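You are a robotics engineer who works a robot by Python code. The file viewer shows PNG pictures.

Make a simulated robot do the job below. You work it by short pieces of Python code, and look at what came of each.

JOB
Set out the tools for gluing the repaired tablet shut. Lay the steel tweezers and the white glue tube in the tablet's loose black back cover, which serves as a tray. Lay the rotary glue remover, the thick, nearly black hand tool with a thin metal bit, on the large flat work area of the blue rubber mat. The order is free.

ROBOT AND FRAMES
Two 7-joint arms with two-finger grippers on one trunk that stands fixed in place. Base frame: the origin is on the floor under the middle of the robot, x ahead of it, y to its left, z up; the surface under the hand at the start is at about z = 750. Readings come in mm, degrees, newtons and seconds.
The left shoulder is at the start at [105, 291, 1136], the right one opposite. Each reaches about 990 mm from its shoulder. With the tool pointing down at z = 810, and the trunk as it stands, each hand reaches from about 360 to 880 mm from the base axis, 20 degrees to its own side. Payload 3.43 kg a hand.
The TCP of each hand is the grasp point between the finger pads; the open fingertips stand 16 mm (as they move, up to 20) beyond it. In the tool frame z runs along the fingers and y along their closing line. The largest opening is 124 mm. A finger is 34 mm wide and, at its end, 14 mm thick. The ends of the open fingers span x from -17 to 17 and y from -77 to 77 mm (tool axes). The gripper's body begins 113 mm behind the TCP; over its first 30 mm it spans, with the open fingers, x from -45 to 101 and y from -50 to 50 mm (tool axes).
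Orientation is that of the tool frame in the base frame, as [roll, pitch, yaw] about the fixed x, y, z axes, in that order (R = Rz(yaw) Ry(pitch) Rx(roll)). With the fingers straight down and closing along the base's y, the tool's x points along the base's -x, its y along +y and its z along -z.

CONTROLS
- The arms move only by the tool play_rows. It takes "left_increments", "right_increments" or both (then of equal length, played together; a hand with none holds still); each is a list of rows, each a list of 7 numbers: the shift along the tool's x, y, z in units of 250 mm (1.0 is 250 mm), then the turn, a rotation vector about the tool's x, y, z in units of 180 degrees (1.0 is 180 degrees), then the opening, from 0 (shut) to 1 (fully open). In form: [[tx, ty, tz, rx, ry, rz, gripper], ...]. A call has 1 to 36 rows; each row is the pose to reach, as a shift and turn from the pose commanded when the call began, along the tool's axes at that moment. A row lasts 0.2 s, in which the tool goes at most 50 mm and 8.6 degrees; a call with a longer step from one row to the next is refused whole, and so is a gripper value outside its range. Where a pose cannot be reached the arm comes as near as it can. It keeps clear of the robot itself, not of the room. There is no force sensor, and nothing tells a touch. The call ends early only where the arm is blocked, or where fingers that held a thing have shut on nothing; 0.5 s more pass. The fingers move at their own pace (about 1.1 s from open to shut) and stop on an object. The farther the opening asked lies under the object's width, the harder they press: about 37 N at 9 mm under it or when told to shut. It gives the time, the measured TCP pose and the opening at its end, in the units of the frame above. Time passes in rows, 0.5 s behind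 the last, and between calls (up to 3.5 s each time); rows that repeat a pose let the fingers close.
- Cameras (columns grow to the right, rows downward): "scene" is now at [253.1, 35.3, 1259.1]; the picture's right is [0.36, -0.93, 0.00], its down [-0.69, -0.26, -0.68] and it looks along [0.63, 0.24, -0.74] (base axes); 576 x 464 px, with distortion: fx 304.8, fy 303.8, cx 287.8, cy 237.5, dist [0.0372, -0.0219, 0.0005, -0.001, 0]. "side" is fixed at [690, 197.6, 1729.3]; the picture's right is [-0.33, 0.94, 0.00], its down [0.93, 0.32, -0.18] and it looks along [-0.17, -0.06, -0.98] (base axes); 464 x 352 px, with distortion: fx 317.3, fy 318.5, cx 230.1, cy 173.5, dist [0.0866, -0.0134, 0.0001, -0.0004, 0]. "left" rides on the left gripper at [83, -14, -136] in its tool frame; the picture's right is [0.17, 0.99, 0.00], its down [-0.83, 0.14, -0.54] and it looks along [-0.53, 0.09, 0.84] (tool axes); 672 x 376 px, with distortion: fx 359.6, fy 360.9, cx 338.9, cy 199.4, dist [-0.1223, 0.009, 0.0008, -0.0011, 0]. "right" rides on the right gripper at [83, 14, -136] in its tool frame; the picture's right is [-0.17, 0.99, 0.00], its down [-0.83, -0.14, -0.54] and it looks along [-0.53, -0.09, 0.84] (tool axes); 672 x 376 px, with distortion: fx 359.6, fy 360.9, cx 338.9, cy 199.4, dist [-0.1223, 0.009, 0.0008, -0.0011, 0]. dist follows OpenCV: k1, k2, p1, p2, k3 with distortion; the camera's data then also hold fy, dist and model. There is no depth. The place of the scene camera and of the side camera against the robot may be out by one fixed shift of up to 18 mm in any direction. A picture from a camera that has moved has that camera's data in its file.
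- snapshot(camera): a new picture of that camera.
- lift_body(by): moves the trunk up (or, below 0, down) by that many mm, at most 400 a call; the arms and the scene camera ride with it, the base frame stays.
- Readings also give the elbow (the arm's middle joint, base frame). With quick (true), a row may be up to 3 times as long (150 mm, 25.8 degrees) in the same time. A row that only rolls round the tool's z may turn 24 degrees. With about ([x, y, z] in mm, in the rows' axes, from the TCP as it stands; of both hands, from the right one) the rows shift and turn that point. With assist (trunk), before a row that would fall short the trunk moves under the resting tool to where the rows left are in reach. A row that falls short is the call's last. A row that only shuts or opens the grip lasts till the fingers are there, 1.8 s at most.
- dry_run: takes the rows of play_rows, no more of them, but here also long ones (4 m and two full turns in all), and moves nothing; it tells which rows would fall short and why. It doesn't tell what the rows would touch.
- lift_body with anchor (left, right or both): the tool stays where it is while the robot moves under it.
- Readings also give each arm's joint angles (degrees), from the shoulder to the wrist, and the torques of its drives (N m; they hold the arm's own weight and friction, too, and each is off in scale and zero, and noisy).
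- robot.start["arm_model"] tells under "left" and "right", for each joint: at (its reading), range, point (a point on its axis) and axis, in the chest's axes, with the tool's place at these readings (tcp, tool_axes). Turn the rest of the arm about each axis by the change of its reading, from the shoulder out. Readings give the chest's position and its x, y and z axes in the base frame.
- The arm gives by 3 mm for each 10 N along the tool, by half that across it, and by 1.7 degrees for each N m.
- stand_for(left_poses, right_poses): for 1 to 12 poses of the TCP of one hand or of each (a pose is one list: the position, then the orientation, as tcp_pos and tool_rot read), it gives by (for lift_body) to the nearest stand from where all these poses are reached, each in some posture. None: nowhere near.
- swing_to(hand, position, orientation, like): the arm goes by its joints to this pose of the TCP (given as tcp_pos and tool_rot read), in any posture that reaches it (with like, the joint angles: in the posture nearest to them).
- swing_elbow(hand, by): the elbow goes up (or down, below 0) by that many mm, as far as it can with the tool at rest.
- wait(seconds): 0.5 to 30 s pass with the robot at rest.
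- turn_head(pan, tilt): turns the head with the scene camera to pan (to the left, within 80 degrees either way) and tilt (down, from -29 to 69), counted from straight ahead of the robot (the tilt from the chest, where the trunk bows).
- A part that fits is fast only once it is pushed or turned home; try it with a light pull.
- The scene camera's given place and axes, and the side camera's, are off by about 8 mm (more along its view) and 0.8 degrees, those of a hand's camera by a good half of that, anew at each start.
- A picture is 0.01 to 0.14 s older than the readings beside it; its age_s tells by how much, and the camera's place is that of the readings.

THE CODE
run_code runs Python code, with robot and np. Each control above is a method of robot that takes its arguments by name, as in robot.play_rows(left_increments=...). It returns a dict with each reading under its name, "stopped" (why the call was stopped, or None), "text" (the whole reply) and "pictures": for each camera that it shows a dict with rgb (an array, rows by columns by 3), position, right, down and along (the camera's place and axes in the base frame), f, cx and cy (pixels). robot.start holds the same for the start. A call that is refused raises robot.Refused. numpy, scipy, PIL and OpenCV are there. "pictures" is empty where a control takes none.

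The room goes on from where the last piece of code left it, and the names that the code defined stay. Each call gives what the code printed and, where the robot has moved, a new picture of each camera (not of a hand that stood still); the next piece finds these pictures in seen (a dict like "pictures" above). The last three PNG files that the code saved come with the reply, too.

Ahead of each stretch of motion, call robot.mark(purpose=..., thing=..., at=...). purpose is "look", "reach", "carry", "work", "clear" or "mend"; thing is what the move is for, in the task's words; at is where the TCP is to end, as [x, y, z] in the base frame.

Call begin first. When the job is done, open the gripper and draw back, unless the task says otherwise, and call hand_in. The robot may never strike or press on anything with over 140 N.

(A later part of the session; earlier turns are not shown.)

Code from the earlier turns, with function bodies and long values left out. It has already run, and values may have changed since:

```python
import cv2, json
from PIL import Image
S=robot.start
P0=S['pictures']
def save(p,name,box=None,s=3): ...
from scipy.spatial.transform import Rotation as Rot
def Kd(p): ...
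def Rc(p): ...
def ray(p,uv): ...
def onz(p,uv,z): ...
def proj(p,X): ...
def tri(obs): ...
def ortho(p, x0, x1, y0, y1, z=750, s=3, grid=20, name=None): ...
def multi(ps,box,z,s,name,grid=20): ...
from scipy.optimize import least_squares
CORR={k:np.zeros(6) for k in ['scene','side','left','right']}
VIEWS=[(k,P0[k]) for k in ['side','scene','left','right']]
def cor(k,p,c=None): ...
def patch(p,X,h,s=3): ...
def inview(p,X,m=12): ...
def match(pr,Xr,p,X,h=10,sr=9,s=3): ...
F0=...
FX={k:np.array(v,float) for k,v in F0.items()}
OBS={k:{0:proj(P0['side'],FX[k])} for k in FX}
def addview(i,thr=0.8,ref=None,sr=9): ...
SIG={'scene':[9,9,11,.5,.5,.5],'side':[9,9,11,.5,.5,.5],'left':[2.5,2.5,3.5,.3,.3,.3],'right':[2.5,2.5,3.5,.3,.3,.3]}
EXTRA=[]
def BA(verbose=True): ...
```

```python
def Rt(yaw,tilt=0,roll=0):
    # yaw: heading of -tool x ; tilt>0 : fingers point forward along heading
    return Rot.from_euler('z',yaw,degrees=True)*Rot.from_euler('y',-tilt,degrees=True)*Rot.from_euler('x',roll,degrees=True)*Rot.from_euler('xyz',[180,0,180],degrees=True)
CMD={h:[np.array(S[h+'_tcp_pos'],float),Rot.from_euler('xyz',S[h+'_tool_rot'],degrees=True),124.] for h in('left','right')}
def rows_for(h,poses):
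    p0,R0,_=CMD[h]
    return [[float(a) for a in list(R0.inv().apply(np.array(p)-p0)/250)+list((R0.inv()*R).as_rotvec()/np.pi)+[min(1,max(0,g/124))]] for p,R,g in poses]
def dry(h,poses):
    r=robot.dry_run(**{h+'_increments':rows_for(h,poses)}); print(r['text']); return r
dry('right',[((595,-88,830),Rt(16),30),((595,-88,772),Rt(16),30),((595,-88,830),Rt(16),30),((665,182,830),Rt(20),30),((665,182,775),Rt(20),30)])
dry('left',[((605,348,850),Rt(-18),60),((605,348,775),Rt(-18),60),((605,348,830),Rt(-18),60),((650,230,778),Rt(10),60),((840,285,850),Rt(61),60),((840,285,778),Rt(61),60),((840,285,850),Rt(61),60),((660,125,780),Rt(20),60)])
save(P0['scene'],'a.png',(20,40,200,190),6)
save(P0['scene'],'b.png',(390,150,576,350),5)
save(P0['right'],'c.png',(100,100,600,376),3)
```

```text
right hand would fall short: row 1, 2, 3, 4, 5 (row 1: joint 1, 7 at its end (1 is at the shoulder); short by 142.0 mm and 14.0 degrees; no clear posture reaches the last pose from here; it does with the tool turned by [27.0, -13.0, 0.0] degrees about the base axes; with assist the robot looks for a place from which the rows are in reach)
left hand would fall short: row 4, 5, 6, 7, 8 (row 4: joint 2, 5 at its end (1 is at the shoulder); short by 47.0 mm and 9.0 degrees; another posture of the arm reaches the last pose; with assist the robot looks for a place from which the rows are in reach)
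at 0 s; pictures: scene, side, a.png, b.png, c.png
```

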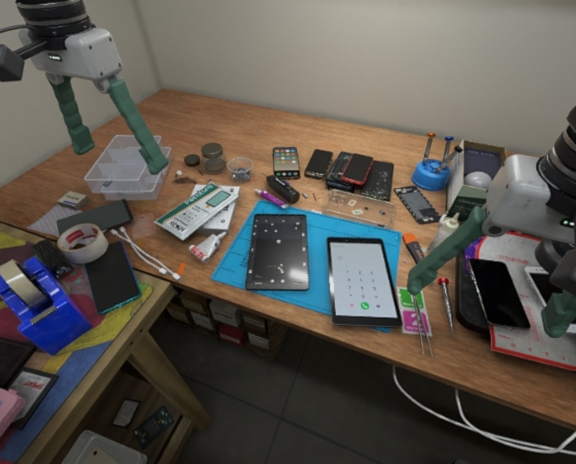

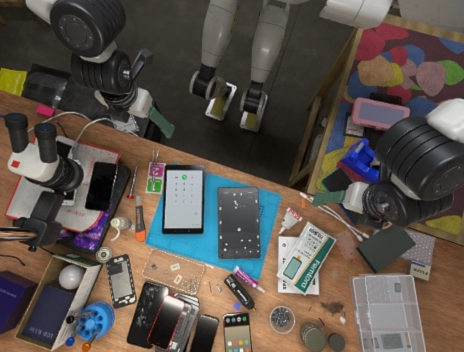

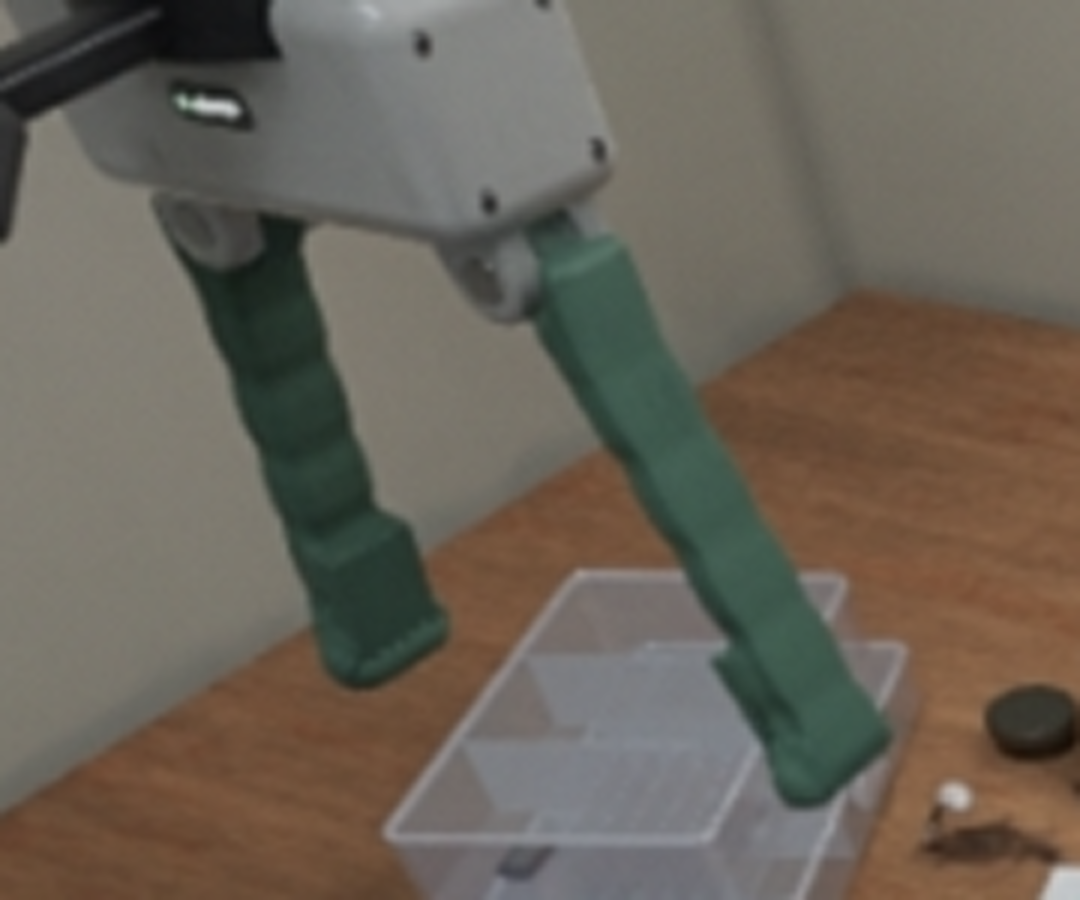

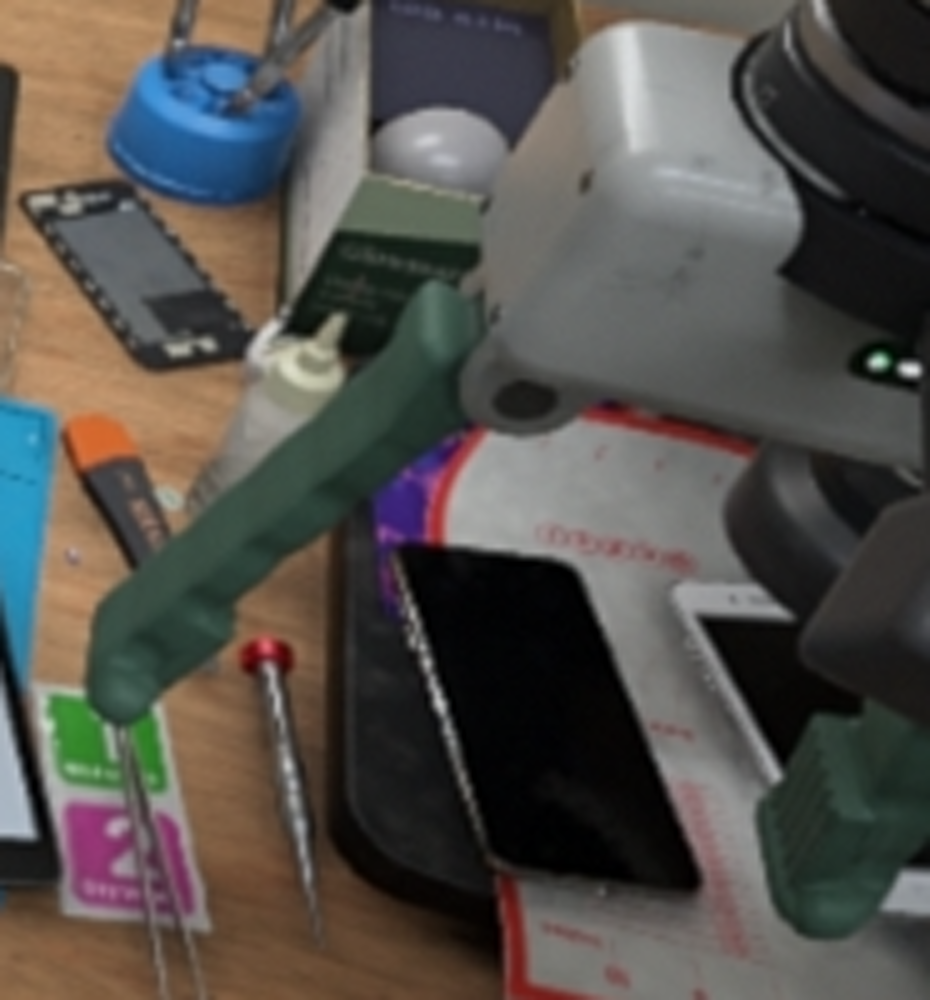

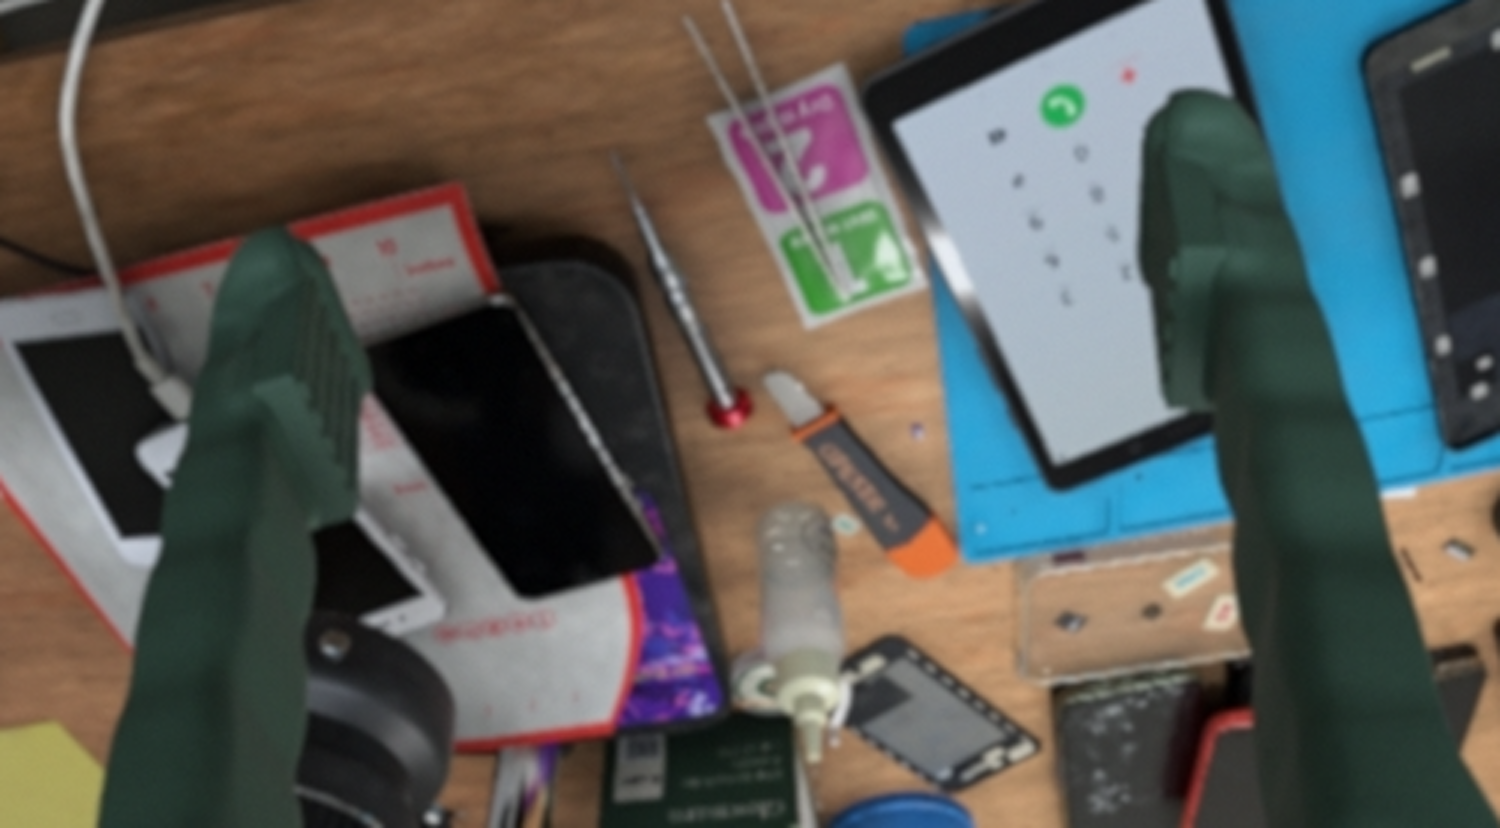

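```python
AM=S['arm_model']
CH=[np.array(S['chest position'],float),np.array(S['chest axes'],float).T]
def rod(a,t):
    K=np.array([[0,-a[2],a[1]],[a[2],0,-a[0]],[-a[1],a[0],0]]); return np.eye(3)+np.sin(t)*K+(1-np.cos(t))*K@K
MD={h:dict(ax=[np.array(a)/np.linalg.norm(a) for a in AM[h]['axis']],pt=np.array(AM[h]['point']),at=np.array(AM[h]['at']),rg=np.array(AM[h]['range']),tcp=np.array(AM[h]['tcp']),T=np.array(AM[h]['tool_axes']).T) for h in AM}
def fk(h,q,ch=None):
    ch=ch or CH; m=MD[h]; R=ch[1].copy(); t=ch[0].copy(); pts=[];axs=[]
    for i in range(7):
        pts.append(R@m['pt'][i]+t); axs.append(R@m['ax'][i])
        Ri=rod(m['ax'][i],np.radians(q[i]-m['at'][i])); t=t+R@(m['pt'][i]-Ri@m['pt'][i]); R=R@Ri
    return R@m['tcp']+t,R@m['T'],np.array(pts),np.array(axs)
def ik(h,p,R,q0,ch=None,it=80,cen=0.0):
    m=MD[h]; q=np.array(q0,float); Rm=R.as_matrix(); lo,hi=m['rg'].T
    for k in range(it):
        P,T,pts,ax=fk(h,q,ch)
        e=np.r_[(np.array(p)-P)/300,Rot.from_matrix(Rm@T.T).as_rotvec()]
        J=np.vstack([np.cross(ax,P-pts).T/300,ax.T])
        Jp=J.T@np.linalg.inv(J@J.T+1e-3*np.eye(6)); dq=np.degrees(Jp@e)
        if cen and k<it-10:
            g=np.exp(-(q-lo)/10)-np.exp(-(hi-q)/10); N=np.linalg.svd(J)[2][-1]; dq+=cen*N*(N@g)
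        elif np.linalg.norm(e)<2e-4: break
        n=np.abs(dq).max(); q=np.clip(q+dq*min(1,15/max(n,1e-9)),lo,hi)
    return q,np.linalg.norm(e)*300
def margin(h,q): lo,hi=MD[h]['rg'].T; return np.minimum(q-lo,hi-q).min()
rng=np.random.default_rng(0)
def sols(h,p,R,n=30,ch=None):
    out=[];lo,hi=MD[h]['rg'].T
    for _ in range(n):
        q,e=ik(h,p,R,rng.uniform(lo,hi),ch,it=110,cen=25)
        if e<1 and not any(np.abs(q-o).max()<25 for o in out): out.append(q)
    return out
for h in AM: print(fk(h,MD[h]['at'])[0], fk(h,MD[h]['at'])[2].round())
for h,p,y in [('right',(595,-88,772),16),('right',(665,182,775),20),('left',(595,-88,772),16),('left',(665,182,775),20),('left',(605,348,775),-18),('left',(650,230,778),10),('left',(840,285,778),61),('left',(660,125,780),20)]:
    print(h,p,y)
    for q in sols(h,p,Rt(y)): print('   ',q.round(),round(margin(h,q)),fk(h,q)[2][3].round())
save(P0['side'],'a.png',(0,0,232,352),4)
```

```text
[552.25116 427.69199 994.9794 ] [[ 104.  216. 1135.]
 [ 104.  291. 1135.]
 [ 151.  371. 1205.]
 [ 289.  542. 1363.]
 [ 519.  398. 1307.]
 [ 552.  428. 1240.]
 [ 552.  428. 1185.]]
[502.77174 -95.89832 963.3706 ] [[ 104. -216. 1135.]
 [ 104. -291. 1135.]
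 [ 191. -319. 1206.]
 [ 406. -357. 1366.]
 [ 462. -101. 1278.]
 [ 503.  -96. 1208.]
 [ 503.  -96. 1153.]]
right (595, -88, 772) 16
    [ 138.    9. -116.   90.  -66.   12.  154.] 18 [ 483. -323. 1200.]
right (665, 182, 775) 20
left (595, -88, 772) 16
    [ 142.  -20. -129.   67.  -53.   31. -162.] 3 [ 449.  135. 1213.]
left (665, 182, 775) 20
    [ 132.   18. -109.   76.  -75.   10.  169.] 3 [ 479.  380. 1164.]
left (605, 348, 775) -18
    [ 142.   40. -123.   97.  -66.    9.  127.] 18 [ 409.  518. 1202.]
    [-37. 140.  56.  97. -65.  10. 127.] 7 [ 410.  516. 1207.]
left (650, 230, 778) 10
    [ 137.   24. -116.   84.  -69.   12.  161.] 11 [ 464.  420. 1190.]
left (840, 285, 778) 61
left (660, 125, 780) 20
    [ 148.    2. -140.   81.  -44.   28. -169.] 3 [ 471.  287. 1255.]
    [ 131.   11. -105.   73.  -78.    9.  172.] 0 [ 487.  337. 1158.]
at 0 s; pictures: a.png
```

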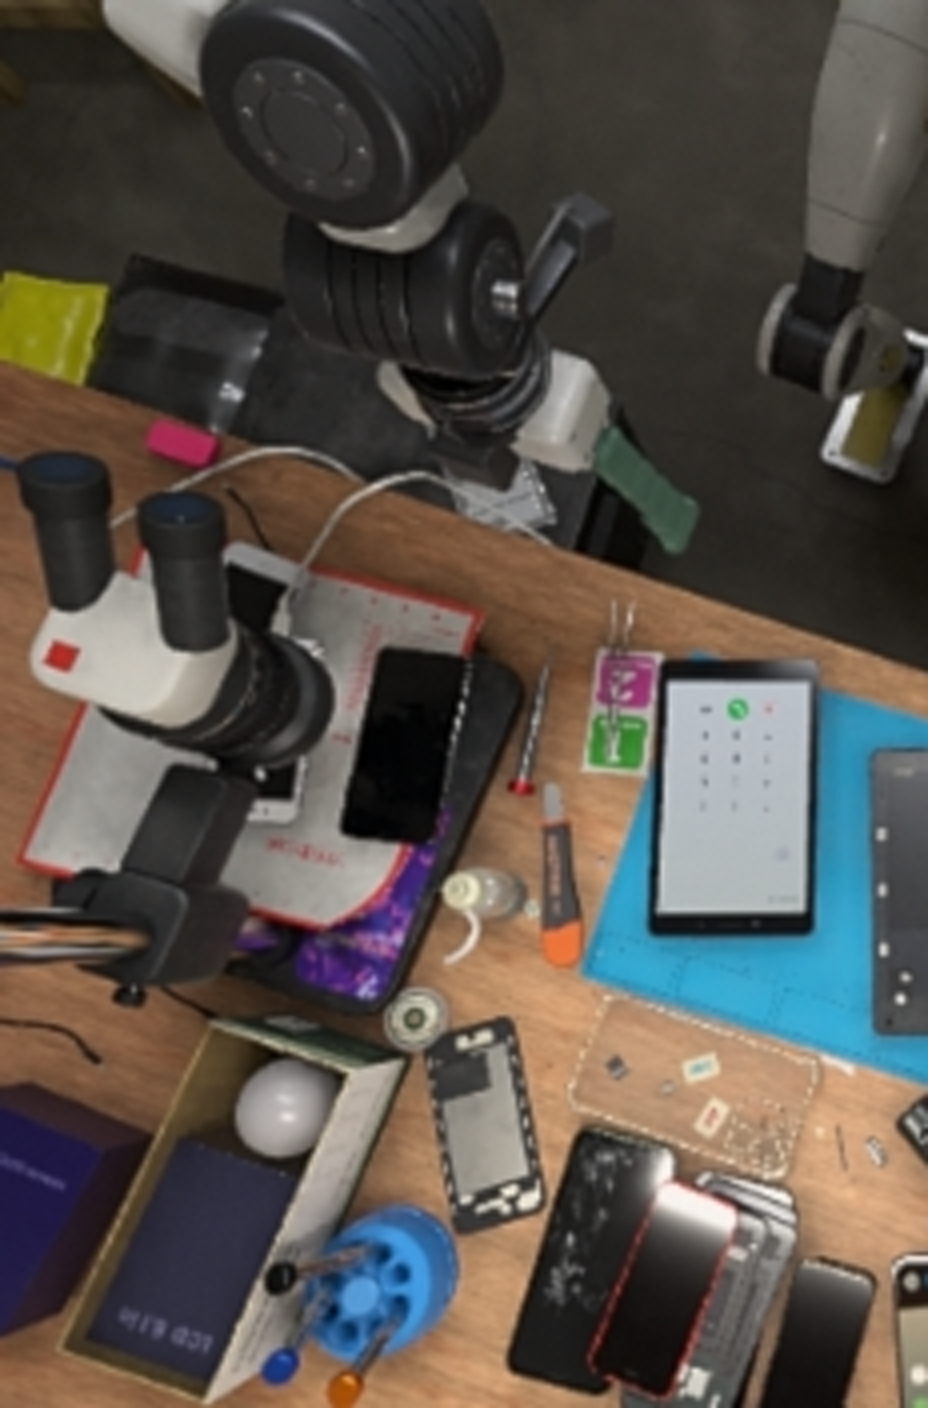

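```python
def pose(p,R): return [float(a) for a in list(p)+list(R.as_euler('xyz',degrees=True))]
def sf(L=None,R=None):
    kw={}
    if L: kw['left_poses']=[pose(p,Rt(*y) if isinstance(y,tuple) else Rt(y)) for p,y in L]
    if R: kw['right_poses']=[pose(p,Rt(*y) if isinstance(y,tuple) else Rt(y)) for p,y in R]
    r=robot.stand_for(**kw); print(L,R,'->',r['text'] if isinstance(r,dict) else r)
sf(L=[((840,285,778),61)])
sf(L=[((840,285,778),-119)])
sf(R=[((665,182,775),200)])
sf(R=[((630,165,775),200)])
sf(L=[((605,348,775),-18),((650,230,778),10),((840,285,778),61),((660,125,780),20)],R=[((595,-88,772),196),((665,182,775),200)])
sd=cor('side',P0['side'])
for uv in [(16,119),(45,128),(15,164),(66,175),(52,168)]:
    print(uv,[onz(sd,uv,z).round() for z in (860,950,1000,1050,1100)])
print(tri([(sd,(80,172)),(cor('right',P0['right']),(250,335))]))
```

```text
[((840, 285, 778), 61)] None -> by: None
[((840, 285, 778), -119)] None -> by: None
None [((665, 182, 775), 200)] -> by: None
None [((630, 165, 775), 200)] -> by: None
[((605, 348, 775), -18), ((650, 230, 778), 10), ((840, 285, 778), 61), ((660, 125, 780), 20)] [((595, -88, 772), 196), ((665, 182, 775), 200)] -> by: None
(16, 119) [array([ 588., -460.,  860.]), array([ 599., -391.,  950.]), array([ 605., -352., 1000.]), array([ 611., -314., 1050.]), array([ 617., -275., 1100.])]
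(45, 128) [array([ 586., -378.,  860.]), array([ 597., -317.,  950.]), array([ 603., -284., 1000.]), array([ 610., -250., 1050.]), array([ 616., -217., 1100.])]
(15, 164) [array([ 703., -408.,  860.]), array([ 702., -344.,  950.]), array([ 701., -309., 1000.]), array([ 701., -274., 1050.]), array([ 700., -238., 1100.])]
(66, 175) [array([ 688., -272.,  860.]), array([ 689., -223.,  950.]), array([ 689., -195., 1000.]), array([ 689., -168., 1050.]), array([ 690., -140., 1100.])]
(52, 168) [array([ 682., -314.,  860.]), array([ 683., -261.,  950.]), array([ 684., -231., 1000.]), array([ 685., -201., 1050.]), array([ 685., -171., 1100.])]
(array([ 670.60824523, -211.35982464,  905.05312608]), [array([2.4, 1. ]), array([-6.4,  2.8])])
at 0 s; pictures: scene, side
```

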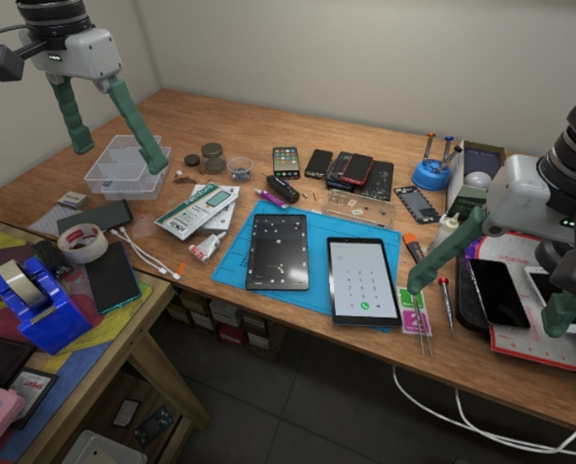

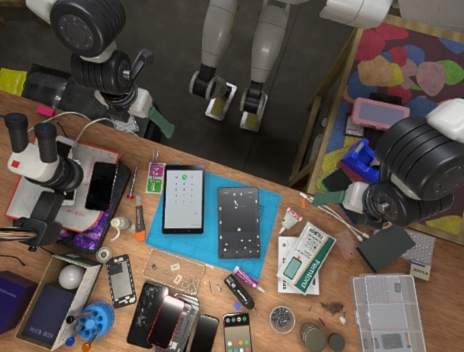

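```python
qB=np.array([140,20,-120,80,-65,12,0.])
def tst(h,p,R,q0=qB):
    q,e=ik(h,p,R,q0,it=150,cen=25); pts=fk(h,q)[2]
    return q,f"{q.round()} err {e:.1f} m {margin(h,q):.0f} elbow {pts[3].round()} wr {pts[4].round()}"
for t,r in [(0,0),(0,-5),(0,-8),(0,-12),(10,0),(20,0),(10,-5),(15,-5)]:
    R=Rt(61,t,r)*Rot.from_euler('z',180,degrees=True)
    print('rot',t,r,R.apply([0,0,1]).round(2),tst('left',(840,282,780),R)[1])
for h,p,y in [('left',(660,125,780),-160),('left',(595,-88,772),-164),('left',(595,-88,830),-164),('left',(665,182,775),-160),('right',(595,-88,772),196),('right',(595,-88,850),196),('right',(665,182,775),200),('right',(645,170,775),200),('right',(630,165,775),200),('right',(630,165,810),200)]:
    print(h,p,y,tst(h,p,Rt(y))[1])
sc=cor('scene',P0['scene'])
print([onz(sc,uv,750).round() for uv in [(161,90),(0,185),(500,142)]])
sf(L=[((595,-88,772),-164),((595,-88,830),-164)])
sf(R=[((595,-88,772),196)])
sf(R=[((620,160,775),200)])
```

```text
rot 0 0 [-0.  0. -1.] [ 128.   -1. -147.   16.  -21.   75.   42.] err 220.9 m 0 elbow [ 489.  264. 1122.] wr [ 763.  233. 1096.]
rot 0 -5 [ 0.08 -0.04 -1.  ] [ 128.   -0. -147.   20.  -40.   62.   24.] err 107.2 m 0 elbow [ 490.  271. 1122.] wr [ 760.  234. 1078.]
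rot 0 -8 [ 0.12 -0.07 -0.99] [ 128.    2. -147.   22.  -49.   52.   15.] err 11.6 m 0 elbow [ 490.  285. 1121.] wr [ 760.  254. 1071.]
rot 0 -12 [ 0.18 -0.1  -0.98] [ 129.    8. -129.   28.  -57.   35.    5.] err 0.0 m 18 elbow [ 489.  319. 1134.] wr [ 758.  275. 1083.]
rot 10 0 [ 0.08  0.15 -0.98] [ 130.   -6. -147.   22.  -44.   61.   27.] err 187.2 m 0 elbow [ 486.  234. 1135.] wr [ 751.  166. 1092.]
rot 20 0 [ 0.17  0.3  -0.94] [ 128.   -9. -147.   22.  -56.   47.   20.] err 140.6 m 0 elbow [ 482.  211. 1122.] wr [ 741.  129. 1071.]
rot 10 -5 [ 0.16  0.11 -0.98] [ 128.   -3. -147.   21.  -57.   43.   12.] err 12.6 m 0 elbow [ 488.  256. 1120.] wr [ 756.  206. 1069.]
rot 15 -5 [ 0.2   0.18 -0.96] [ 128.   -2. -140.   23.  -63.   30.    7.] err 0.0 m 7 elbow [ 488.  254. 1122.] wr [ 753.  193. 1072.]
left (660, 125, 780) -160 [ 140.    8. -122.   77.  -63.   19.   -0.] err 0.0 m 21 elbow [ 482.  321. 1207.] wr [ 635.  116. 1101.]
left (595, -88, 772) -164 [ 136.  -18. -118.   62.  -66.   23.    8.] err 0.0 m 5 elbow [ 459.  147. 1182.] wr [ 564.  -92. 1091.]
left (595, -88, 830) -164 [ 144.  -17. -118.   65.  -66.   29.   11.] err 0.0 m 6 elbow [ 451.  151. 1229.] wr [ 556.  -91. 1145.]
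left (665, 182, 775) -160 [ 139.   15. -123.   79.  -63.   18.   -5.] err 0.0 m 21 elbow [ 477.  365. 1204.] wr [ 643.  172. 1096.]
right (595, -88, 772) 196 [ 140.    8. -120.   90.  -62.   14.  -24.] err 0.0 m 22 elbow [ 481. -317. 1213.] wr [ 576.  -85. 1095.]
right (595, -88, 850) 196 [ 149.    9. -119.   93.  -64.   21.  -23.] err 0.0 m 20 elbow [ 464. -322. 1270.] wr [ 566.  -85. 1170.]
right (665, 182, 775) 200 [ 132.  -23. -147.   25.  -27.   65.   -5.] err 170.2 m 0 elbow [ 452. -124. 1144.] wr [ 683.   22. 1096.]
right (645, 170, 775) 200 [ 136.  -23. -147.   37.  -47.   52.  -19.] err 170.6 m 0 elbow [ 451. -124. 1166.] wr [ 659.   39. 1083.]
right (630, 165, 775) 200 [ 136.  -23. -140.   39.  -54.   46.  -24.] err 148.2 m 0 elbow [ 449. -121. 1170.] wr [ 644.   58. 1088.]
right (630, 165, 810) 200 [ 141.  -23. -139.   41.  -54.   49.  -23.] err 138.5 m 0 elbow [ 445. -121. 1198.] wr [ 639.   63. 1126.]
[array([1248.,  939.,  750.]), array([600., 959., 750.]), array([1311., -275.,  750.])]
[((595, -88, 772), -164), ((595, -88, 830), -164)] None -> by: None
None [((595, -88, 772), 196)] -> by: 0.0
None [((620, 160, 775), 200)] -> by: None
at 0 s; pictures: scene, side
```

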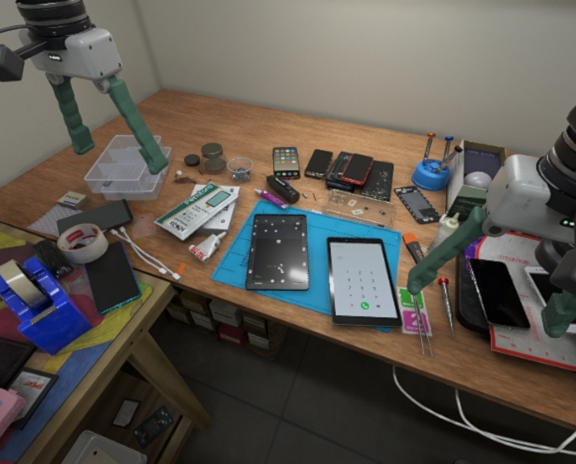

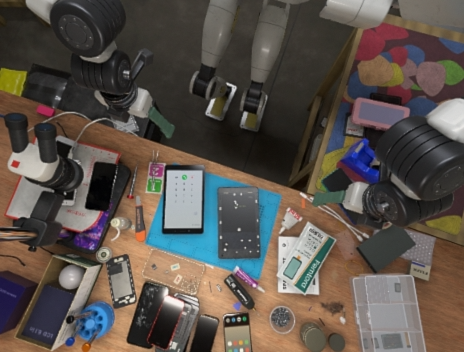

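```python
FL=Rot.from_euler('z',180,degrees=True)
sf(L=[((595,-88,772),-164),((595,-88,830),-164)],R=[((400,-330,964),-30)])
sf(R=[((400,-330,964),-30)])
for r in (10,12,15): sf(L=[((840,282,778),(-119,0,r)),((835,285,830),(-119,0,r))])
for p,r in [((640,172,775),12),((640,172,775),16),((640,172,775),20),((625,167,775),15),((655,178,775),20)]:
    print(p,r,Rt(200,0,-r).apply([0,0,1]).round(2),tst('right',p,Rt(200,0,-r))[1]); sf(R=[(p,(200,0,-r))])
dry('right',[((520,-95,940),Rt(-60),30),((560,-90,900),Rt(-120),30),((595,-88,840),Rt(196),30),((595,-88,772),Rt(196),30),((595,-88,820),Rt(196),30),((640,172,820),Rt(200,0,-18),30),((640,172,775),Rt(200,0,-18),30)]);
```

```text
[((595, -88, 772), -164), ((595, -88, 830), -164)] [((400, -330, 964), -30)] -> by: None
None [((400, -330, 964), -30)] -> by: 0.0
[((840, 282, 778), (-119, 0, 10)), ((835, 285, 830), (-119, 0, 10))] None -> by: -200.0
[((840, 282, 778), (-119, 0, 12)), ((835, 285, 830), (-119, 0, 12))] None -> by: -200.0
[((840, 282, 778), (-119, 0, 15)), ((835, 285, 830), (-119, 0, 15))] None -> by: -200.0
(640, 172, 775) 12 [-0.07  0.2  -0.98] [ 134.  -23. -135.   39.  -46.   47.  -25.] err 68.1 m 0 elbow [ 449. -119. 1158.] wr [ 636.   69. 1078.]
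None [((640, 172, 775), (200, 0, -12))] -> by: None
(640, 172, 775) 16 [-0.09  0.26 -0.96] [ 133.  -23. -131.   40.  -46.   45.  -27.] err 29.4 m 0 elbow [ 449. -118. 1153.] wr [ 627.   79. 1074.]
None [((640, 172, 775), (200, 0, -16))] -> by: None
(640, 172, 775) 20 [-0.12  0.32 -0.94] [ 132.  -22. -126.   42.  -46.   43.  -29.] err 0.0 m 1 elbow [ 452. -122. 1148.] wr [ 622.   81. 1070.]
None [((640, 172, 775), (200, 0, -20))] -> by: None
(625, 167, 775) 15 [-0.09  0.24 -0.97] [ 133.  -23. -124.   44.  -52.   38.  -30.] err 0.1 m 0 elbow [ 448. -116. 1156.] wr [ 604.  100. 1079.]
None [((625, 167, 775), (200, 0, -15))] -> by: None
(655, 178, 775) 20 [-0.12  0.32 -0.94] [ 131.  -23. -135.   36.  -38.   50.  -23.] err 30.3 m 0 elbow [ 450. -119. 1142.] wr [ 642.   63. 1063.]
None [((655, 178, 775), (200, 0, -20))] -> by: None
right hand would fall short: row 6, 7 (row 6: the arm would meet the robot's body; short by 107.0 mm and 10.0 degrees; no clear posture reaches the last pose from here; it does with the tool turned by [13.0, -6.0, -3.0] degrees about the base axes; with assist the robot looks for a place from which the rows are in reach)
at 0 s; pictures: scene, side
```

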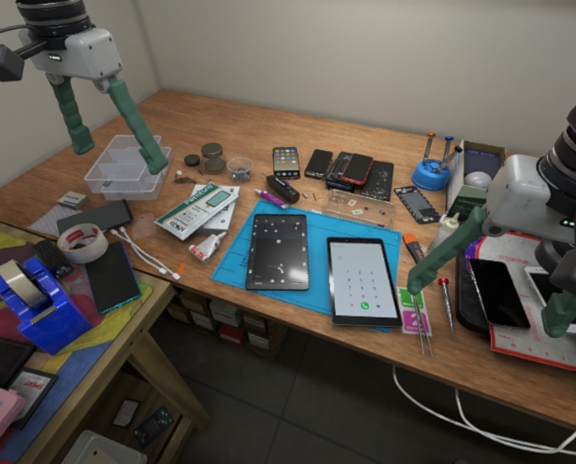

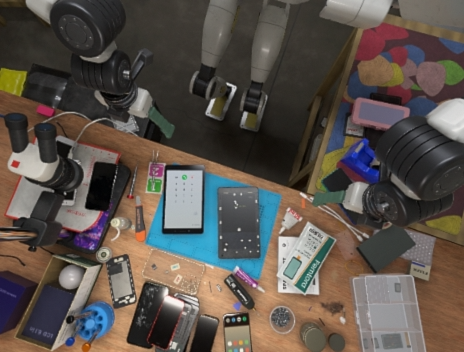

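```python
for p,R,l in [((840,282,778),Rt(-119,0,0),'rot0'),((840,282,778),Rt(-119,0,6),'rot6'),((840,282,778),Rt(-119,0,12),'rot12'),((840,282,778),Rt(-119,0,16),'rot16'),((828,288,830),Rt(-119,0,12),'rot12 up'),((595,-88,772),Rt(-164),'tw0'),((595,-88,772),Rt(-164,0,10),'tw10'),((595,-88,772),Rt(-164,0,20),'tw20'),((660,125,780),Rt(-160),'strip')]:
    print(l,R.apply([0,0,1]).round(2),tst('left',p,R)[1]); dry('left',[(p,R,40)])
pre=[((520,-95,940),Rt(-60),30),((560,-90,900),Rt(-120),30),((595,-88,840),Rt(196),30)]
L=[((595+45*f,-88+260*f,800),Rt(200),30) for f in np.linspace(0,1,14)]
dry('right',pre+L)
for i,(p,R,g) in enumerate(L): print(i+4,np.round(p),tst('right',p,R)[1])
```

```text
rot0 [ 0. -0. -1.] [ 128.   -1. -147.   16.  -21.   75.   43.] err 221.5 m 0 elbow [ 489.  264. 1121.] wr [ 763.  234. 1094.]
left hand would fall short: row 1 (row 1: joint 2, 5 at its end (1 is at the shoulder); short by 205.0 mm and 63.0 degrees; another posture of the arm reaches the last pose; with assist the robot looks for a place from which the rows are in reach)
rot6 [ 0.09 -0.05 -0.99] [ 128.    0. -147.   20.  -43.   59.   21.] err 78.8 m 0 elbow [ 490.  274. 1119.] wr [ 760.  239. 1073.]
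left hand would fall short: row 1 (row 1: joint 2, 5 at its end (1 is at the shoulder); short by 177.0 mm and 54.0 degrees; another posture of the arm reaches the last pose; with assist the robot looks for a place from which the rows are in reach)
rot12 [ 0.18 -0.1  -0.98] [ 129.    8. -129.   28.  -57.   35.    5.] err 0.0 m 18 elbow [ 489.  319. 1133.] wr [ 758.  275. 1081.]
left hand would fall short: row 1 (row 1: joint 2, 5 at its end (1 is at the shoulder); short by 140.0 mm and 42.0 degrees; another posture of the arm reaches the last pose; with assist the robot looks for a place from which the rows are in reach)
rot16 [ 0.24 -0.13 -0.96] [ 129.   15. -118.   39.  -57.   22.    4.] err 0.0 m 27 elbow [ 483.  365. 1140.] wr [ 746.  299. 1084.]
left hand would fall short: row 1 (row 1: joint 2 at its end (1 is at the shoulder); short by 118.0 mm and 36.0 degrees; another posture of the arm reaches the last pose; with assist the robot looks for a place from which the rows are in reach)
rot12 up [ 0.18 -0.1  -0.98] [ 135.   13. -124.   39.  -62.   30.    5.] err 0.0 m 22 elbow [ 483.  353. 1178.] wr [ 748.  287. 1137.]
left hand would fall short: row 1 (row 1: joint 2, 5 at its end (1 is at the shoulder); short by 118.0 mm and 40.0 degrees; another posture of the arm reaches the last pose; with assist the robot looks for a place from which the rows are in reach)
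tw0 [ 0. -0. -1.] [ 136.  -18. -118.   62.  -66.   23.    8.] err 0.0 m 5 elbow [ 459.  147. 1182.] wr [ 564.  -92. 1091.]
left hand would fall short: row 1 (row 1: joint 2, 5 at its end (1 is at the shoulder); short by 349.0 mm and 101.0 degrees; no clear posture reaches the last pose from here; it does with the tool turned by [-14.0, -4.0, 0.0] degrees about the base axes; with assist the robot looks for a place from which the rows are in reach)
tw10 [ 0.05 -0.17 -0.98] [ 134.   -7. -112.   75.  -60.   12.   12.] err 0.0 m 16 elbow [ 480.  215. 1176.] wr [ 563.  -35. 1090.]
left hand would fall short: row 1 (row 1: joint 2, 5 at its end (1 is at the shoulder); short by 319.0 mm and 92.0 degrees; another posture of the arm reaches the last pose; with assist the robot looks for a place from which the rows are in reach)
tw20 [ 0.09 -0.33 -0.94] [ 130.    2. -107.   85.  -54.    2.   10.] err 0.0 m 25 elbow [ 490.  275. 1152.] wr [ 561.   19. 1077.]
left hand would fall short: row 1 (row 1: joint 2, 5 at its end (1 is at the shoulder); short by 274.0 mm and 79.0 degrees; another posture of the arm reaches the last pose; with assist the robot looks for a place from which the rows are in reach)
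strip [ 0. -0. -1.] [ 140.    8. -122.   77.  -63.   19.   -0.] err 0.0 m 21 elbow [ 482.  321. 1207.] wr [ 635.  116. 1101.]
left hand would fall short: row 1 (row 1: joint 2, 5 at its end (1 is at the shoulder); short by 171.0 mm and 70.0 degrees; another posture of the arm reaches the last pose; with assist the robot looks for a place from which the rows are in reach)
right hand would fall short: row 10, 11, 12, 13, 14, 15, 16, 17 (row 10: the arm would meet the robot's body; short by 18.0 mm and 0.0 degrees; no clear posture reaches the last pose from here; it does with the tool turned by [27.0, -13.0, 0.0] degrees about the base axes; with assist the robot looks for a place from which the rows are in reach)
4 [595. -88. 800.] [ 144.    8. -120.   92.  -62.   16.  -27.] err 0.0 m 22 elbow [ 476. -319. 1235.] wr [ 572.  -85. 1122.]
5 [598. -68. 800.] [ 143.    5. -120.   89.  -62.   18.  -27.] err 0.0 m 22 elbow [ 477. -299. 1233.] wr [ 574.  -65. 1122.]
6 [602. -48. 800.] [ 143.    2. -119.   86.  -62.   19.  -26.] err 0.0 m 22 elbow [ 478. -279. 1231.] wr [ 576.  -45. 1121.]
7 [605. -28. 800.] [ 143.   -0. -119.   82.  -63.   20.  -27.] err 0.0 m 21 elbow [ 478. -259. 1228.] wr [ 578.  -25. 1120.]
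8 [609.  -8. 800.] [ 142.   -4. -119.   79.  -63.   21.  -27.] err 0.0 m 19 elbow [ 476. -239. 1224.] wr [ 580.   -5. 1120.]
9 [612.  12. 800.] [ 142.   -7. -119.   75.  -63.   23.  -27.] err 0.0 m 16 elbow [ 474. -218. 1220.] wr [ 581.   16. 1119.]
10 [616.  32. 800.] [ 141.  -10. -119.   70.  -64.   24.  -28.] err 0.0 m 13 elbow [ 470. -197. 1215.] wr [ 583.   37. 1118.]
11 [619.  52. 800.] [ 140.  -13. -120.   65.  -65.   26.  -29.] err 0.0 m 10 elbow [ 465. -175. 1208.] wr [ 584.   58. 1117.]
12 [623.  72. 800.] [ 139.  -17. -121.   59.  -66.   28.  -31.] err 0.0 m 6 elbow [ 458. -151. 1201.] wr [ 586.   79. 1116.]
13 [626.  92. 800.] [ 139.  -21. -122.   53.  -66.   31.  -32.] err 0.0 m 2 elbow [ 449. -126. 1193.] wr [ 586.  101. 1114.]
14 [630. 112. 800.] [ 138.  -23. -126.   47.  -65.   36.  -33.] err 32.9 m 0 elbow [ 445. -116. 1188.] wr [ 602.   99. 1114.]
15 [633. 132. 800.] [ 139.  -23. -132.   43.  -61.   42.  -30.] err 82.6 m 0 elbow [ 446. -118. 1188.] wr [ 624.   80. 1114.]
16 [637. 152. 800.] [ 139.  -23. -139.   41.  -55.   48.  -25.] err 125.3 m 0 elbow [ 447. -121. 1188.] wr [ 640.   63. 1113.]
17 [640. 172. 800.] [ 139.  -23. -145.   39.  -48.   53.  -19.] err 162.9 m 0 elbow [ 448. -123. 1188.] wr [ 653.   47. 1112.]
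at 0 s; pictures: scene, side
```

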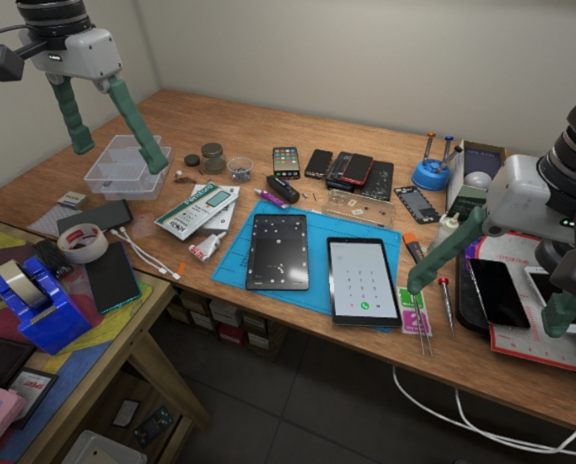

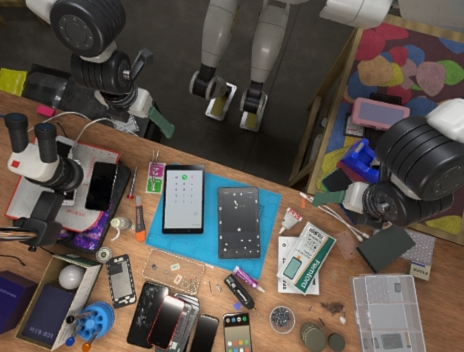

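```python
def plane(p,O,U,V,u0,u1,v0,v1,s=6,grid=10):
    us=u0+np.arange(int((u1-u0)*s))/s; vs=v0+np.arange(int((v1-v0)*s))/s
    A,B=np.meshgrid(us,vs); X=np.array(O)+A[...,None]*np.array(U)+B[...,None]*np.array(V)
    uv=proj(p,X).astype(np.float32); im=cv2.remap(np.ascontiguousarray(p['rgb']),uv[...,0],uv[...,1],cv2.INTER_CUBIC)
    im=(255*(im/255.)**0.7).astype(np.uint8); ov=im.copy()
    for u in range(int(np.ceil(u0/grid))*grid,int(u1),grid): cv2.line(ov,(int((u-u0)*s),0),(int((u-u0)*s),im.shape[0]),(255,255,0),1)
    for v in range(int(np.ceil(v0/grid))*grid,int(v1),grid): cv2.line(ov,(0,int((v-v0)*s)),(im.shape[1],int((v-v0)*s)),(255,255,0),1)
    im=cv2.addWeighted(im,.78,ov,.22,0)
    for u in range(int(np.ceil(u0/grid))*grid,int(u1),grid): cv2.putText(im,str(u),(int((u-u0)*s)-8,12),0,.4,(255,255,0),1)
    for v in range(int(np.ceil(v0/grid))*grid,int(v1),grid): cv2.putText(im,str(v),(2,int((v-v0)*s)+4),0,.4,(255,255,0),1)
    return im
def toolplane(p,h,x,box,s=6,pr=None):
    P,R=pr or CMD[h][:2]; M=R.as_matrix(); return plane(p,P+M[:,0]*x,M[:,1],M[:,2],*box,s)
Image.fromarray(np.vstack([toolplane(cor(h,P0[h]),h,15,(-100,100,-45,35),7) for h in('left','right')])).save('a.png')
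Image.fromarray(np.vstack([toolplane(sc,h,15,(-110,110,-130,40),4) for h in('left','right')])).save('b.png')
def objview(p,c,yaw,z,box,s=6):
    a=np.radians(yaw); ax=np.array([np.cos(a),np.sin(a),0]); n=np.array([np.sin(a),-np.cos(a),0])
    return plane(p,(c[0],c[1],z),n,-ax,*box,s)
Image.fromarray(np.hstack([objview(cor(k,P0[k]),(603,349),-18,764,(-50,50,-60,60),5) for k in('side','scene','left')])).save('c.png')
```

```text
at 0 s; pictures: a.png, b.png, c.png
```

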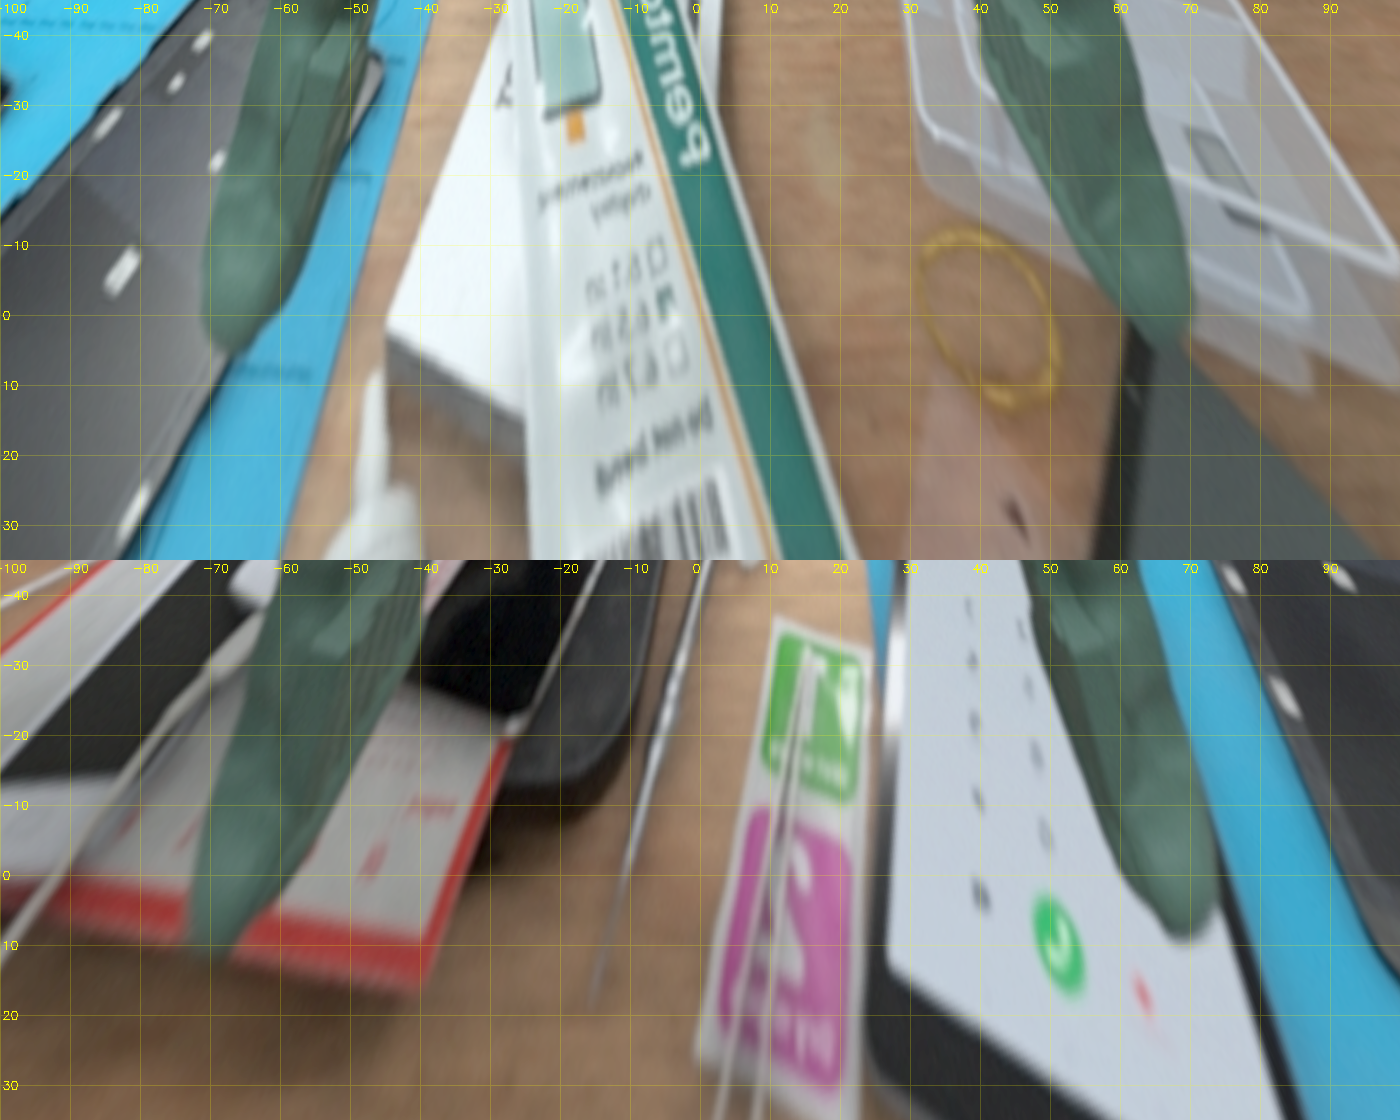

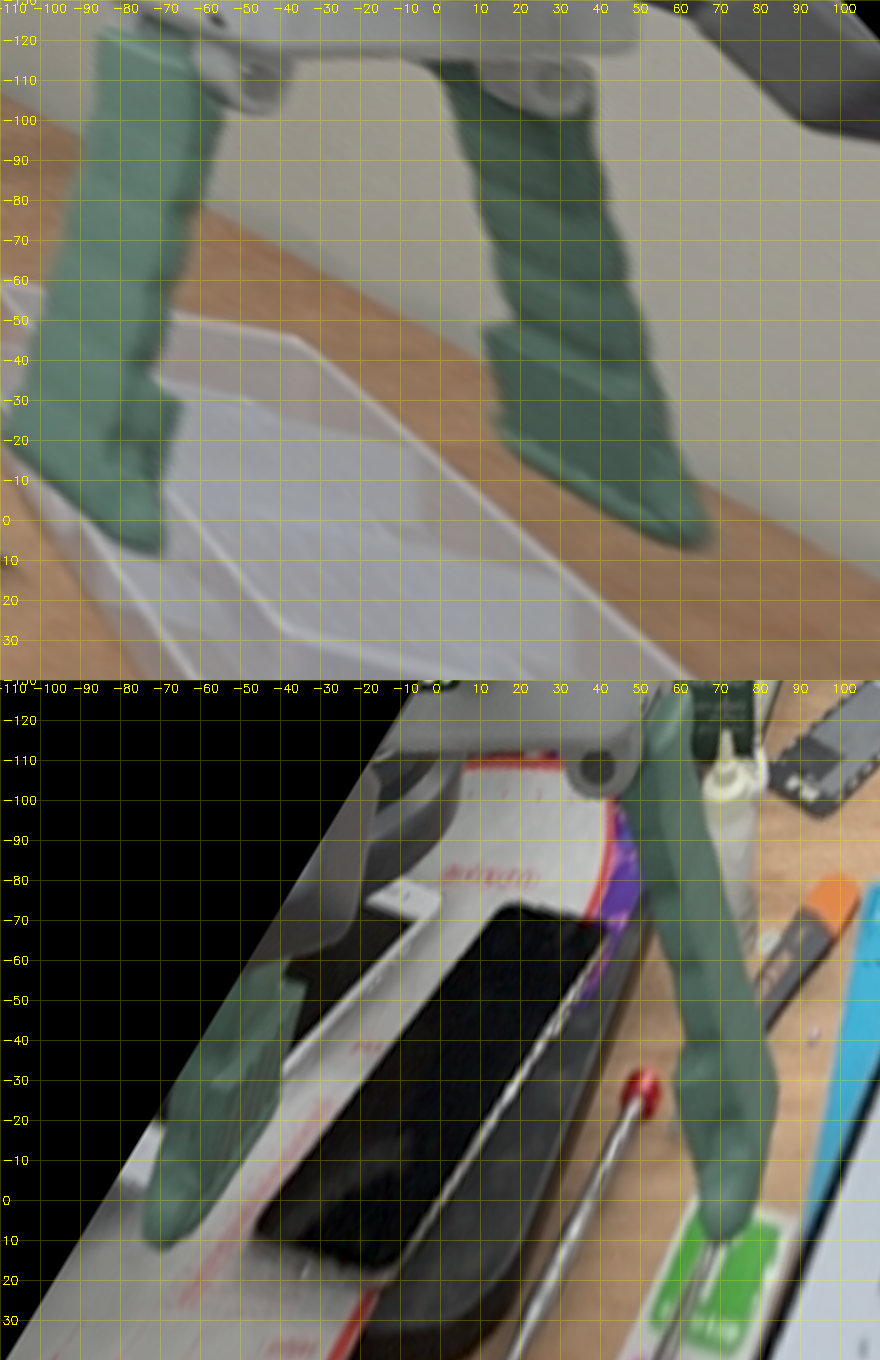

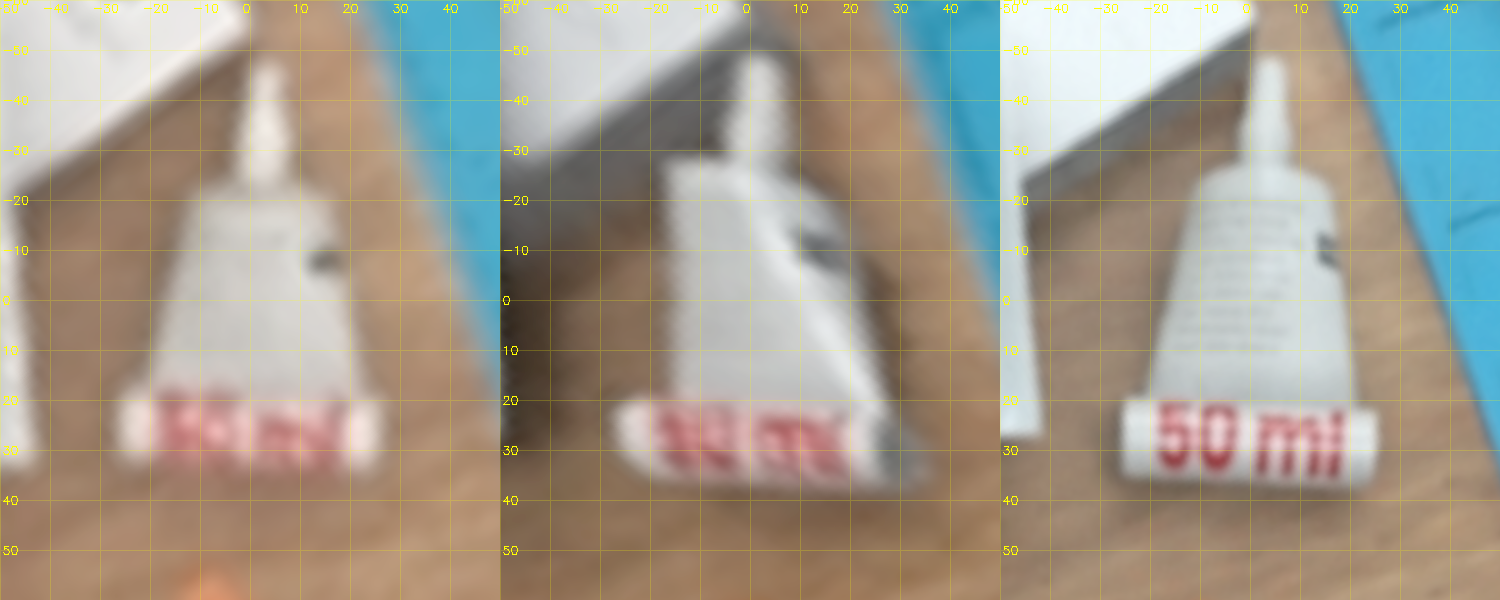

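```python
print(tri([(sc,(33,258)),(sd,(358,176))]),tri([(sc,(10,262)),(sd,(372,172))]),tri([(sc,(45,325)),(sd,(362,147))]))
q0=MD['left']['at']
for p,y in [((600,350,940),-18),((600,350,900),-18)]:
    q1,s=tst('left',p,Rt(y),np.array([150,40,-125,97,-66,15,127.])); print(s)
    for f in np.linspace(0,1,9):
        P,T,pts,_=fk('left',q0+(q1-q0)*f); print('  ',P.round(),T[:,2].round(2),pts[3].round())
for R in (Rt(-119,0,0),Rt(-119,0,4),Rt(-119,0,8),Rt(-119,-8,0),Rt(-119,-8,4)):
    out=[];lo,hi=MD['left']['rg'].T
    for _ in range(60):
        q,e=ik('left',(840,282,782),R,rng.uniform(lo,hi),it=150)
        if e<6 and not any(np.abs(q-o).max()<30 for o in out): out.append(q); print(R.apply([0,0,1]).round(2),q.round(),round(e,1),fk('left',q)[2][3].round())
```

```text
(array([419.39055086, 486.31567932, 877.51842694]), [array([22.2, -2.4]), array([ 8.9, -5.9])]) (array([399.66115714, 515.461772  , 876.97541944]), [array([20. , -2.2]), array([ 7.7, -5.3])]) (array([336.55663678, 478.05847428, 802.87068762]), [array([-3.9,  0.5]), array([-1.5,  0.9])])
[ 162.   39. -124.   99.  -76.   25.  126.] err 0.0 m 8 elbow [ 371.  514. 1304.] wr [ 572.  330. 1258.]
   [552. 428. 995.] [ 0. -0. -1.] [ 289.  542. 1363.]
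   [ 509.  548. 1012.] [ 0.1  -0.07 -0.99] [ 189.  604. 1346.]
   [465. 598. 972.] [ 0.17 -0.21 -0.96] [ 121.  648. 1281.]
   [457. 576. 907.] [ 0.2 -0.4 -0.9] [ 107.  673. 1197.]
   [483. 500. 859.] [ 0.15 -0.55 -0.82] [ 146.  675. 1126.]
   [517. 407. 843.] [ 0.04 -0.62 -0.79] [ 222.  657. 1097.]
   [544. 334. 853.] [-0.07 -0.54 -0.84] [ 304.  622. 1123.]
   [569. 312. 880.] [-0.1  -0.33 -0.94] [ 361.  573. 1199.]
   [600. 350. 940.] [-0. -0. -1.] [ 371.  514. 1304.]
[ 158.   40. -124.  100.  -73.   21.  128.] err 0.0 m 11 elbow [ 380.  519. 1282.] wr [ 576.  334. 1220.]
   [552. 428. 995.] [ 0. -0. -1.] [ 289.  542. 1363.]
   [ 510.  549. 1008.] [ 0.1  -0.06 -0.99] [ 191.  603. 1345.]
   [466. 601. 966.] [ 0.17 -0.2  -0.97] [ 124.  648. 1282.]
   [456. 580. 898.] [ 0.19 -0.37 -0.91] [ 108.  672. 1199.]
   [479. 507. 844.] [ 0.15 -0.53 -0.84] [ 144.  675. 1127.]
   [512. 413. 822.] [ 0.05 -0.59 -0.8 ] [ 217.  658. 1093.]
   [540. 339. 825.] [-0.06 -0.53 -0.85] [ 299.  624. 1113.]
   [566. 314. 847.] [-0.09 -0.32 -0.94] [ 361.  576. 1181.]
   [600. 350. 900.] [-0. -0. -1.] [ 380.  519. 1282.]
[ 0. -0. -1.] [ 113.   -1.   -0.   10.   -0.  -87. -118.] 0.7 [ 486.  287. 1079.]
[ 0.06 -0.03 -1.  ] [ 102.   -0.    2.   32.   -3.  -95. -116.] 0.0 [ 469.  290. 1008.]
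[ 0.06 -0.03 -1.  ] [113.   4.  -2.  10. -36. -82. -86.] 0.0 [ 485.  316. 1078.]
[ 0.12 -0.07 -0.99] [ 102.   -4.    1.   33.   37.  -92. -153.] 0.0 [ 468.  267. 1008.]
[ 0.12 -0.07 -0.99] [117.   6. -11.   2. -50. -69. -73.] 0.1 [ 488.  323. 1107.]
[ 0.12 -0.07 -0.99] [  99.    1.    7.   39.  -21.  -95. -103.] 0.0 [460. 299. 985.]
[ 0.07  0.12 -0.99] [ 111.   -6.   -6.   13.   36.  -84. -147.] 0.0 [ 482.  246. 1067.]
[ 0.07  0.12 -0.99] [116.   1. -14.   5. -35. -79. -82.] 0.0 [ 489.  290. 1099.]
[ 0.13  0.09 -0.99] [126.  -2. 147.  16.  52.  54. 114.] 0.0 [ 489.  295. 1107.]
[ 0.13  0.09 -0.99] [104.   3.  -4.  30. -42. -90. -78.] 0.0 [ 471.  308. 1017.]
[ 0.13  0.09 -0.99] [  98.   -1.   -9.   41.   16.  -95. -129.] 0.0 [458. 277. 980.]
[ 0.13  0.09 -0.99] [ 106.   -6.   -6.   25.   47.  -86. -159.] 0.0 [ 473.  247. 1029.]
at 0 s; pictures: none, as the robot has not moved
```

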